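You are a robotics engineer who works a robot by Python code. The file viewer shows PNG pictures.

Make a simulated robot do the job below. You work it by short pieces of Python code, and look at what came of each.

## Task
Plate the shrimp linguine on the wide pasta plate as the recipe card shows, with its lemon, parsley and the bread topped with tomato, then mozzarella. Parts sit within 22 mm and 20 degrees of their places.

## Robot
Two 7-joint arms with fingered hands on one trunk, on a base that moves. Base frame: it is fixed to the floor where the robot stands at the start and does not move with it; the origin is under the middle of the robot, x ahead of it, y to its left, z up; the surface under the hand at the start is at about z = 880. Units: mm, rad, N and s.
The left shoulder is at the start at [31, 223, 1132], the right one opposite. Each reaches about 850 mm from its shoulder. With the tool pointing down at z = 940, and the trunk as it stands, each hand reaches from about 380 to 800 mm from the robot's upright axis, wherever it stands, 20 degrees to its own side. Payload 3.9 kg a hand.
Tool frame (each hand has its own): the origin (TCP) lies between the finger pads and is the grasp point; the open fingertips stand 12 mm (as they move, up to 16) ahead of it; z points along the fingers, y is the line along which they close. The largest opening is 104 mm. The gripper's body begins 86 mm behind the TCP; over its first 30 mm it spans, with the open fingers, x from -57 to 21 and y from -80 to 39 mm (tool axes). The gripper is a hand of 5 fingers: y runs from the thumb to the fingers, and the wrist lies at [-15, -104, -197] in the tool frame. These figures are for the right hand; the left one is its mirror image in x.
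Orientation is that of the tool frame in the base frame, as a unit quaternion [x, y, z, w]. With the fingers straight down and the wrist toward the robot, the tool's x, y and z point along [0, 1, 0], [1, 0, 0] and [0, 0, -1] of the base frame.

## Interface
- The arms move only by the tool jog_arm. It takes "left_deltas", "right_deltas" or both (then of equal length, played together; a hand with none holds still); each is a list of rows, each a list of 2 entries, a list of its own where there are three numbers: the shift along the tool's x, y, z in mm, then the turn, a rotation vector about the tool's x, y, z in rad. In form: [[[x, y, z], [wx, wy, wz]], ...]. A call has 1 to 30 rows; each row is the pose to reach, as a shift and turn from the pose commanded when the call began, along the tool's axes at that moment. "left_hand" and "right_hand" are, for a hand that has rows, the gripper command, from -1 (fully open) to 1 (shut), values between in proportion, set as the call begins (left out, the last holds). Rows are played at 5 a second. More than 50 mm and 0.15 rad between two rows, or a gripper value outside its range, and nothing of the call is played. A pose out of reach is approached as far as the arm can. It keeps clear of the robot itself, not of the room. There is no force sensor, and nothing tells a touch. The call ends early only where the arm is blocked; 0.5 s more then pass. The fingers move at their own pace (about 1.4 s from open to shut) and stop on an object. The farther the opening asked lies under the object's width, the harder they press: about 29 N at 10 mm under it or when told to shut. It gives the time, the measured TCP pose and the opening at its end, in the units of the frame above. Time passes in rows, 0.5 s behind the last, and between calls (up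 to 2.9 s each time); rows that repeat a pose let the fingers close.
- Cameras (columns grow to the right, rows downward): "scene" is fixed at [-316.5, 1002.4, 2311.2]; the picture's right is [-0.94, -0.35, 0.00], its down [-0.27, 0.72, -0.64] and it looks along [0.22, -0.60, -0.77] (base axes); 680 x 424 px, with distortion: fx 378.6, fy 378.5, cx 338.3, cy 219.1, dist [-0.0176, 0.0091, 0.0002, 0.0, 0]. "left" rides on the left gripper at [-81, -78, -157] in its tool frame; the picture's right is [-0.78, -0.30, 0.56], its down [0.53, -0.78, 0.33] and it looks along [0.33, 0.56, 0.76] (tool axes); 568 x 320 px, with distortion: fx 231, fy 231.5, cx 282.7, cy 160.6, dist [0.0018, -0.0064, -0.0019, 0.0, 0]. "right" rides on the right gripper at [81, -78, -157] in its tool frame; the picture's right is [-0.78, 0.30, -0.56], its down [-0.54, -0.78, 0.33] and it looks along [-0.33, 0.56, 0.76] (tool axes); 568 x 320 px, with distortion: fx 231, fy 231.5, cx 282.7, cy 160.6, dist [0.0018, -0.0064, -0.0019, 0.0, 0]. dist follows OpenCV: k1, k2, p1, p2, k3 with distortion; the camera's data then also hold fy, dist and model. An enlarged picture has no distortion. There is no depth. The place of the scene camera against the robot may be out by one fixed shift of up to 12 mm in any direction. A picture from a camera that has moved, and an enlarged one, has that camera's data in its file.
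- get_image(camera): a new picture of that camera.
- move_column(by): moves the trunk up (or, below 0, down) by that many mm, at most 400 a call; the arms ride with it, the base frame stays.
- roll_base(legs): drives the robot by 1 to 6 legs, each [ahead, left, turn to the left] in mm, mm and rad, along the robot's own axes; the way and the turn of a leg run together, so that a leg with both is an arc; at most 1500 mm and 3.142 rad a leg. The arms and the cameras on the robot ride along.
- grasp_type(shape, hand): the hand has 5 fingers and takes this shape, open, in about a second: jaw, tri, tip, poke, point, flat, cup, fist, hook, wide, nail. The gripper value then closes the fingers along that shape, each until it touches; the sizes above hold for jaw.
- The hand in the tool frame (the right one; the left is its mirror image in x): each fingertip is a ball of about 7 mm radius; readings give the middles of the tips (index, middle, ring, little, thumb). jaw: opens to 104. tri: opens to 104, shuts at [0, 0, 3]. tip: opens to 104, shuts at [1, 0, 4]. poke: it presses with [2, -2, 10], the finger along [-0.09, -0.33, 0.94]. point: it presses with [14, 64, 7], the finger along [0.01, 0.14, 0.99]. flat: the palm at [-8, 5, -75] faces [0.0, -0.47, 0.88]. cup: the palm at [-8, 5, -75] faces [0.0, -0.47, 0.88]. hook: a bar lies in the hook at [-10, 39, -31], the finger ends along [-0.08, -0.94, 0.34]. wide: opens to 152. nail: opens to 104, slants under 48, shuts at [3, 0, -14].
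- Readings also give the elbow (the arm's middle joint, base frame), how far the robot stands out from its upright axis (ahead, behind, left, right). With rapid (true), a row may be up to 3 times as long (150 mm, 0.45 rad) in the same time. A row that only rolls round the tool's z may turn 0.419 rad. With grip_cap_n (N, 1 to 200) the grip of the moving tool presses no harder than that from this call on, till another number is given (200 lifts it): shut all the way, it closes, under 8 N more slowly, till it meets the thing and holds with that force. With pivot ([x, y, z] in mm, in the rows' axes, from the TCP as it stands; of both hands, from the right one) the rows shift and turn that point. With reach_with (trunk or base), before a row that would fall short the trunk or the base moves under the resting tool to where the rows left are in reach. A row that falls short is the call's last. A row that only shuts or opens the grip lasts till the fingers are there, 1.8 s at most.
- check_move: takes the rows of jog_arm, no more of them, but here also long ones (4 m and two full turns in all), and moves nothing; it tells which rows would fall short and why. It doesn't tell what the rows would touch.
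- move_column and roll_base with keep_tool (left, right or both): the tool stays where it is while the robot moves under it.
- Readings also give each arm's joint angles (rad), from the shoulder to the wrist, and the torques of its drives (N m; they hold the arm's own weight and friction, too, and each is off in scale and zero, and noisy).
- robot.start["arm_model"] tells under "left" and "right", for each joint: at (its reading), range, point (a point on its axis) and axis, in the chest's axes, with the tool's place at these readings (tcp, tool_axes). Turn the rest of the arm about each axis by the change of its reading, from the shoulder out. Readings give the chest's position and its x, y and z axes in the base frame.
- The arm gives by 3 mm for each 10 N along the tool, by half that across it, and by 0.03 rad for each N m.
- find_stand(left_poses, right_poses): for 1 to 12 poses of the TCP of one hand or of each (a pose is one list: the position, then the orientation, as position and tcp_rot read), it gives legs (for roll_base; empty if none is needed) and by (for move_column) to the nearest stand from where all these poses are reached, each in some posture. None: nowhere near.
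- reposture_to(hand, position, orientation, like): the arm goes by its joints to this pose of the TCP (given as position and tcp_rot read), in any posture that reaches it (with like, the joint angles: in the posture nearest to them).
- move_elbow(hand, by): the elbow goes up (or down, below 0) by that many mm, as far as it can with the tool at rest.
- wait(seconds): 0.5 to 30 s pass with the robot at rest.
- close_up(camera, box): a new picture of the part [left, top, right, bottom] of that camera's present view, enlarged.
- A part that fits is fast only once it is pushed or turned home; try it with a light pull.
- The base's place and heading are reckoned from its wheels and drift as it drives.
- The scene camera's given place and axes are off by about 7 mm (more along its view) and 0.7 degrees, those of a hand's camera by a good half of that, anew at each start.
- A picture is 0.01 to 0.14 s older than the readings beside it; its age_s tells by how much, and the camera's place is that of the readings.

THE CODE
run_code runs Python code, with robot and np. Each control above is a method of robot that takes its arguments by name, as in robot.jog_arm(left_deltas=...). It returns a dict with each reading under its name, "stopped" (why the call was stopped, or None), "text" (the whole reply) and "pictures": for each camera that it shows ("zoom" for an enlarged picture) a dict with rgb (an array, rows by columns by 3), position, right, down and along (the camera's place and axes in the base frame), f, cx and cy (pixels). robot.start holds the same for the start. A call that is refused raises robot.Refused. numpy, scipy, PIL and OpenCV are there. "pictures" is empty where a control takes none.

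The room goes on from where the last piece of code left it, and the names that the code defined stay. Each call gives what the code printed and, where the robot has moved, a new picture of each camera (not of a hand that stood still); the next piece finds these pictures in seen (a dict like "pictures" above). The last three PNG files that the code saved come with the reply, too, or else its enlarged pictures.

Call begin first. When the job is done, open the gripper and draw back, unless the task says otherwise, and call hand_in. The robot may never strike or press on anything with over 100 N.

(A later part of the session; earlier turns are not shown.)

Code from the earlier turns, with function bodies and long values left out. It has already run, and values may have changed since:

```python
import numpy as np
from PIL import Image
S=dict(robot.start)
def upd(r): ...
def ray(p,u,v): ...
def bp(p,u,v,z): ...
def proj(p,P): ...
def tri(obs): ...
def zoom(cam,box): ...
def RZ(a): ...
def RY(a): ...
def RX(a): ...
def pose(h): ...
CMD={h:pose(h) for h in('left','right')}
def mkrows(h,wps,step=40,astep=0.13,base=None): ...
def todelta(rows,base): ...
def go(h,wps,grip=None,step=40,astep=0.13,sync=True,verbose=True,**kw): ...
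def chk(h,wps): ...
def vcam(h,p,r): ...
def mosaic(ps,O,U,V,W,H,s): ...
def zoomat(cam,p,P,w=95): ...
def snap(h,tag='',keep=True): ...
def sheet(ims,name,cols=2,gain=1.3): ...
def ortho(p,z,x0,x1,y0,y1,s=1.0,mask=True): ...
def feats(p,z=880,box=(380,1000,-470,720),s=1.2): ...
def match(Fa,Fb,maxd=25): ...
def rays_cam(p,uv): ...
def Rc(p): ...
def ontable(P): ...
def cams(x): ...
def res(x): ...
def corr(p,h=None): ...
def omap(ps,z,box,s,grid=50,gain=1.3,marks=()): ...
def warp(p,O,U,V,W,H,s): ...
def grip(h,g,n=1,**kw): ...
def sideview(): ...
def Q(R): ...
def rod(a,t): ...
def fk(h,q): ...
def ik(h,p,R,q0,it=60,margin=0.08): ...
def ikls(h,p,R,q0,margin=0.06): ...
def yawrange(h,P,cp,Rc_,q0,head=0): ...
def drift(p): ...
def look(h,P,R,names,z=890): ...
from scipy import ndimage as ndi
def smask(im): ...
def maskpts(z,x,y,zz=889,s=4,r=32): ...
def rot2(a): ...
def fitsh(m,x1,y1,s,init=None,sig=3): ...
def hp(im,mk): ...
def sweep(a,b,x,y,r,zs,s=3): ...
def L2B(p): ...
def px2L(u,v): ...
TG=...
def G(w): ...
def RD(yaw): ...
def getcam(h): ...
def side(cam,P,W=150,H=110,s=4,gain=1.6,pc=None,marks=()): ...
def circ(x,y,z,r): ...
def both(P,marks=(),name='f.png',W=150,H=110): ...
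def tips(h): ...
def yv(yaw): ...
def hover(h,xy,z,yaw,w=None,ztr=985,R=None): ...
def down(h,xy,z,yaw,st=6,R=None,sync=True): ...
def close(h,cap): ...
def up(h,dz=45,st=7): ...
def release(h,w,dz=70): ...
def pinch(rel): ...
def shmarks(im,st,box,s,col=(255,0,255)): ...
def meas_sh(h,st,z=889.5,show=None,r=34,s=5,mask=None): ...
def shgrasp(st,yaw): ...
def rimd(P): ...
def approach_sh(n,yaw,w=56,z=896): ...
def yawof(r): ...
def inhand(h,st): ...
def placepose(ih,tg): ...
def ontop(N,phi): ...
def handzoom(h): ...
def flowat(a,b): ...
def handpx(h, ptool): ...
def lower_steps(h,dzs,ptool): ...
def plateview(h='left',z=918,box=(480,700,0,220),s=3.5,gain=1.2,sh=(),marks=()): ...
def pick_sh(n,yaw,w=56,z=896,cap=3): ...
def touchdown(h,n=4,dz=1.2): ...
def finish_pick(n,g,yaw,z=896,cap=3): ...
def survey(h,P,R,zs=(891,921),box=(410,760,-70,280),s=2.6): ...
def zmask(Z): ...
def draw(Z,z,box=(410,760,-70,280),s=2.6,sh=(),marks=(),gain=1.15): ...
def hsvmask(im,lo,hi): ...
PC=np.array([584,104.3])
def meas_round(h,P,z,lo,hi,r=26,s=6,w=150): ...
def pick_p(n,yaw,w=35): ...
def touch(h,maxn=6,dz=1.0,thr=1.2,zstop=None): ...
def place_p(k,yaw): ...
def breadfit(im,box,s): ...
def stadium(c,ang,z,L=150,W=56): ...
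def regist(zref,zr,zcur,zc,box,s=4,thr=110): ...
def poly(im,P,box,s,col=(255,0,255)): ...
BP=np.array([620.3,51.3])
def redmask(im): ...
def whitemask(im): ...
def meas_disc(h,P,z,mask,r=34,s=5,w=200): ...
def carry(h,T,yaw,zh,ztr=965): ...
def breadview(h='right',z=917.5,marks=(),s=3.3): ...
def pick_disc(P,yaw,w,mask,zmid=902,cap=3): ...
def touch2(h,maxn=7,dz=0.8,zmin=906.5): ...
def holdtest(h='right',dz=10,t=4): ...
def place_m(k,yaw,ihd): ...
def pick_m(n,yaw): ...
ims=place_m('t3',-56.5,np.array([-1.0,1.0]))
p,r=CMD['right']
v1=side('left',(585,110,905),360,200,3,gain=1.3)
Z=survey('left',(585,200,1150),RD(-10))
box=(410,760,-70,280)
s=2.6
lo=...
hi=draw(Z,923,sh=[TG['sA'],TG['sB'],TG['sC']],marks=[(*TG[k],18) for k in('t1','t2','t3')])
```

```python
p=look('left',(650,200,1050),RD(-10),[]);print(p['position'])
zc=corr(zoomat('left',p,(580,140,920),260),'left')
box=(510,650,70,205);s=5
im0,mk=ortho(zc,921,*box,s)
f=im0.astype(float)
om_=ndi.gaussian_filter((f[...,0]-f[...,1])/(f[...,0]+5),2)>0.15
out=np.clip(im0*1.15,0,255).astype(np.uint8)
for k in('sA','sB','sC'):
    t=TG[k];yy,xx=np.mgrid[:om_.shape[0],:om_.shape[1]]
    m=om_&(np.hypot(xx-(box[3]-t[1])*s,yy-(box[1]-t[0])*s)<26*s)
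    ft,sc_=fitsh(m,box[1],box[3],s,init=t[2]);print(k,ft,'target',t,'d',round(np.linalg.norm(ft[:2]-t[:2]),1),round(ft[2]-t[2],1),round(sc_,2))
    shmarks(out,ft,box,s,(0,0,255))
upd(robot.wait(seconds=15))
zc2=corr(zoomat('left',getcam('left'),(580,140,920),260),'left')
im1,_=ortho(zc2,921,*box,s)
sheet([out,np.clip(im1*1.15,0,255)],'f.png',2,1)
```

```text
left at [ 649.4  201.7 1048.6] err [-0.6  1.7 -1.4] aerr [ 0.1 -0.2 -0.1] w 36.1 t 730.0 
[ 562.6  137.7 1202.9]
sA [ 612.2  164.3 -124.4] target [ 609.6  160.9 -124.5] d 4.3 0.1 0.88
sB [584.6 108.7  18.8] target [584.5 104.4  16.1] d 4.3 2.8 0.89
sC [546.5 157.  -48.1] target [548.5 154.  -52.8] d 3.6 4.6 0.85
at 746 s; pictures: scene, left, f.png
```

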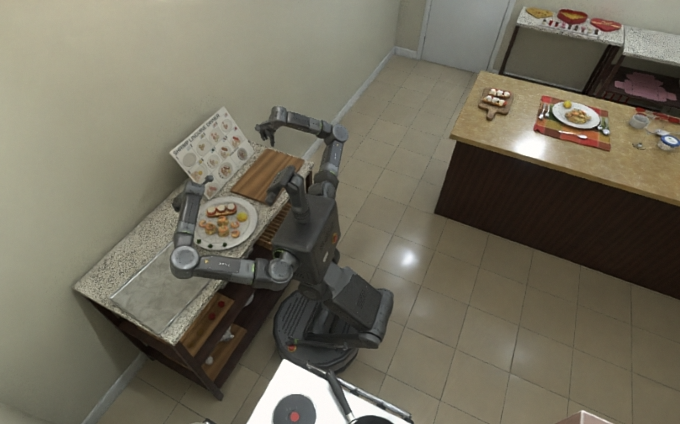

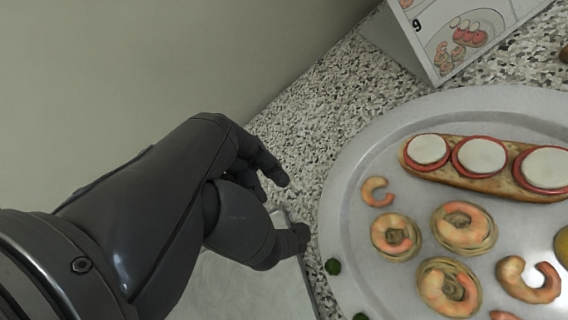

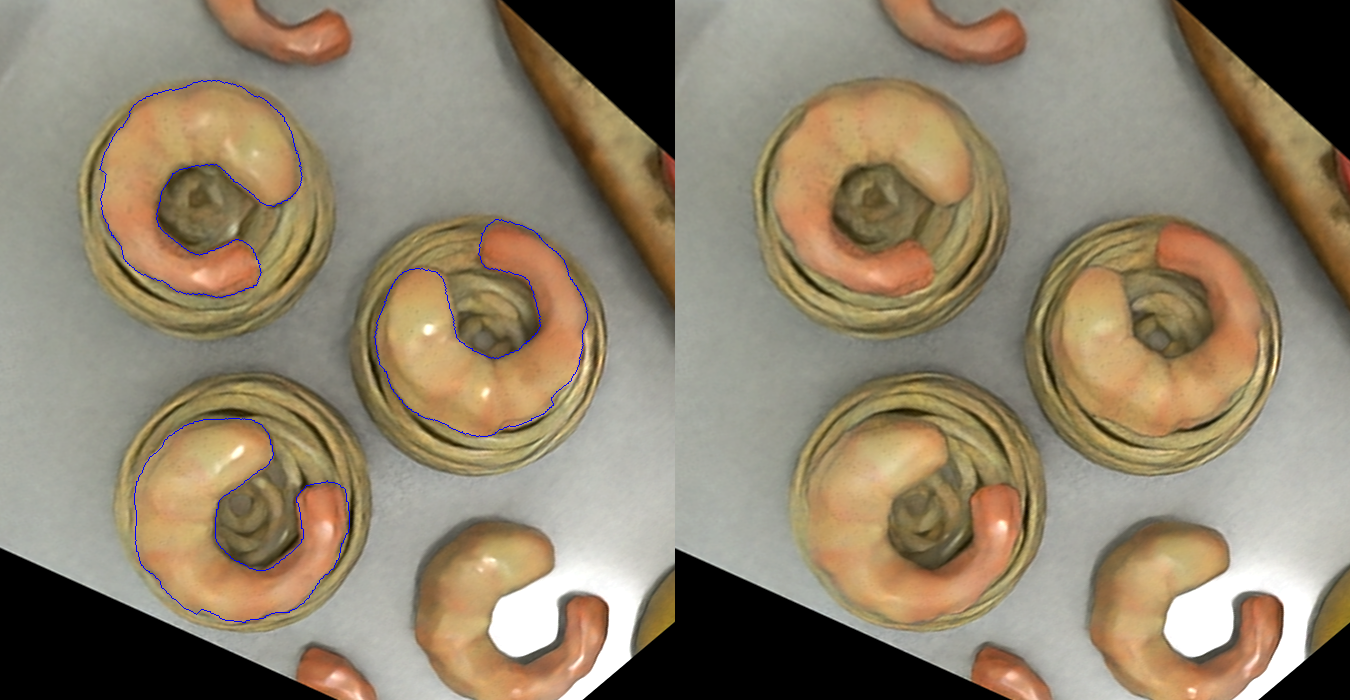

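```python
go('left',[((600,330,1120),RD(-5)),((500,470,1150),RD(0))],grip=-1)
go('right',[((480,-260,1160),RD(-30))],grip=-1)
upd(robot.wait(seconds=2))
print(S['left_grip_width'],S['right_grip_width'])
z=zoom('scene',[165,160,290,265])
```

```text
left at [ 499.   471.2 1148.4] err [-1.   1.2 -1.6] aerr [-0.  -0.2  0.2] w 100.2 t 748.6 
right at [ 479.9 -259.7 1159.5] err [-0.1  0.3 -0.5] aerr [-0.3 -0.   0. ] w 95.0 t 749.4 
100.2 96.6
at 752 s; pictures: scene, right, left, 1270_zoom.png
```

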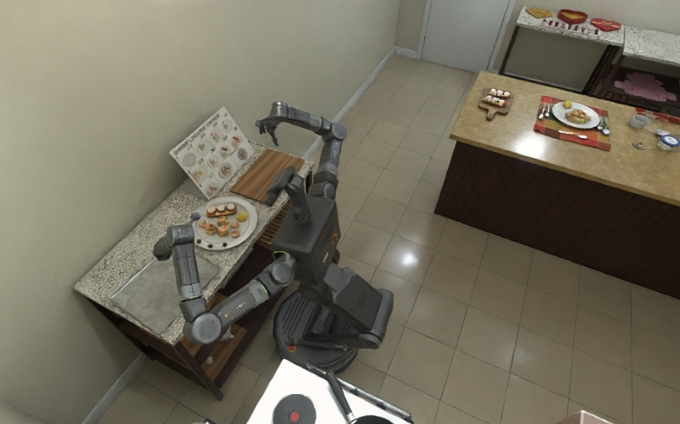

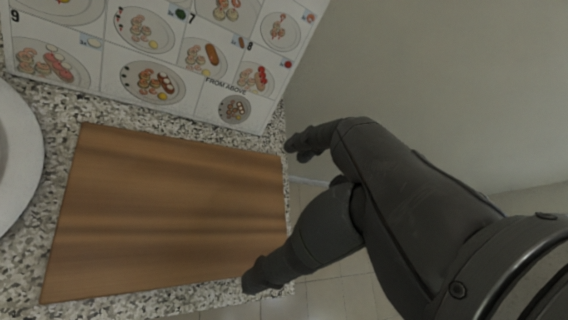

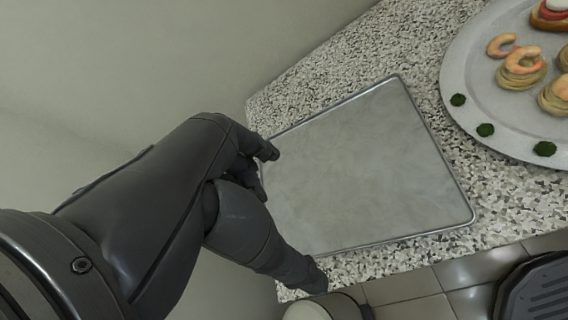

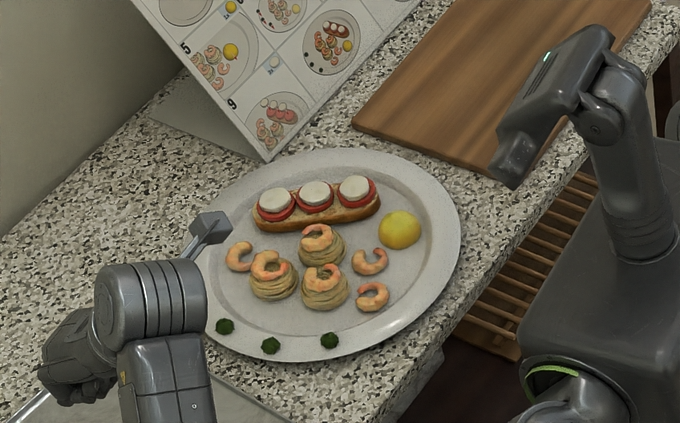

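Request:
hand_in()

```text
Handed in.
```

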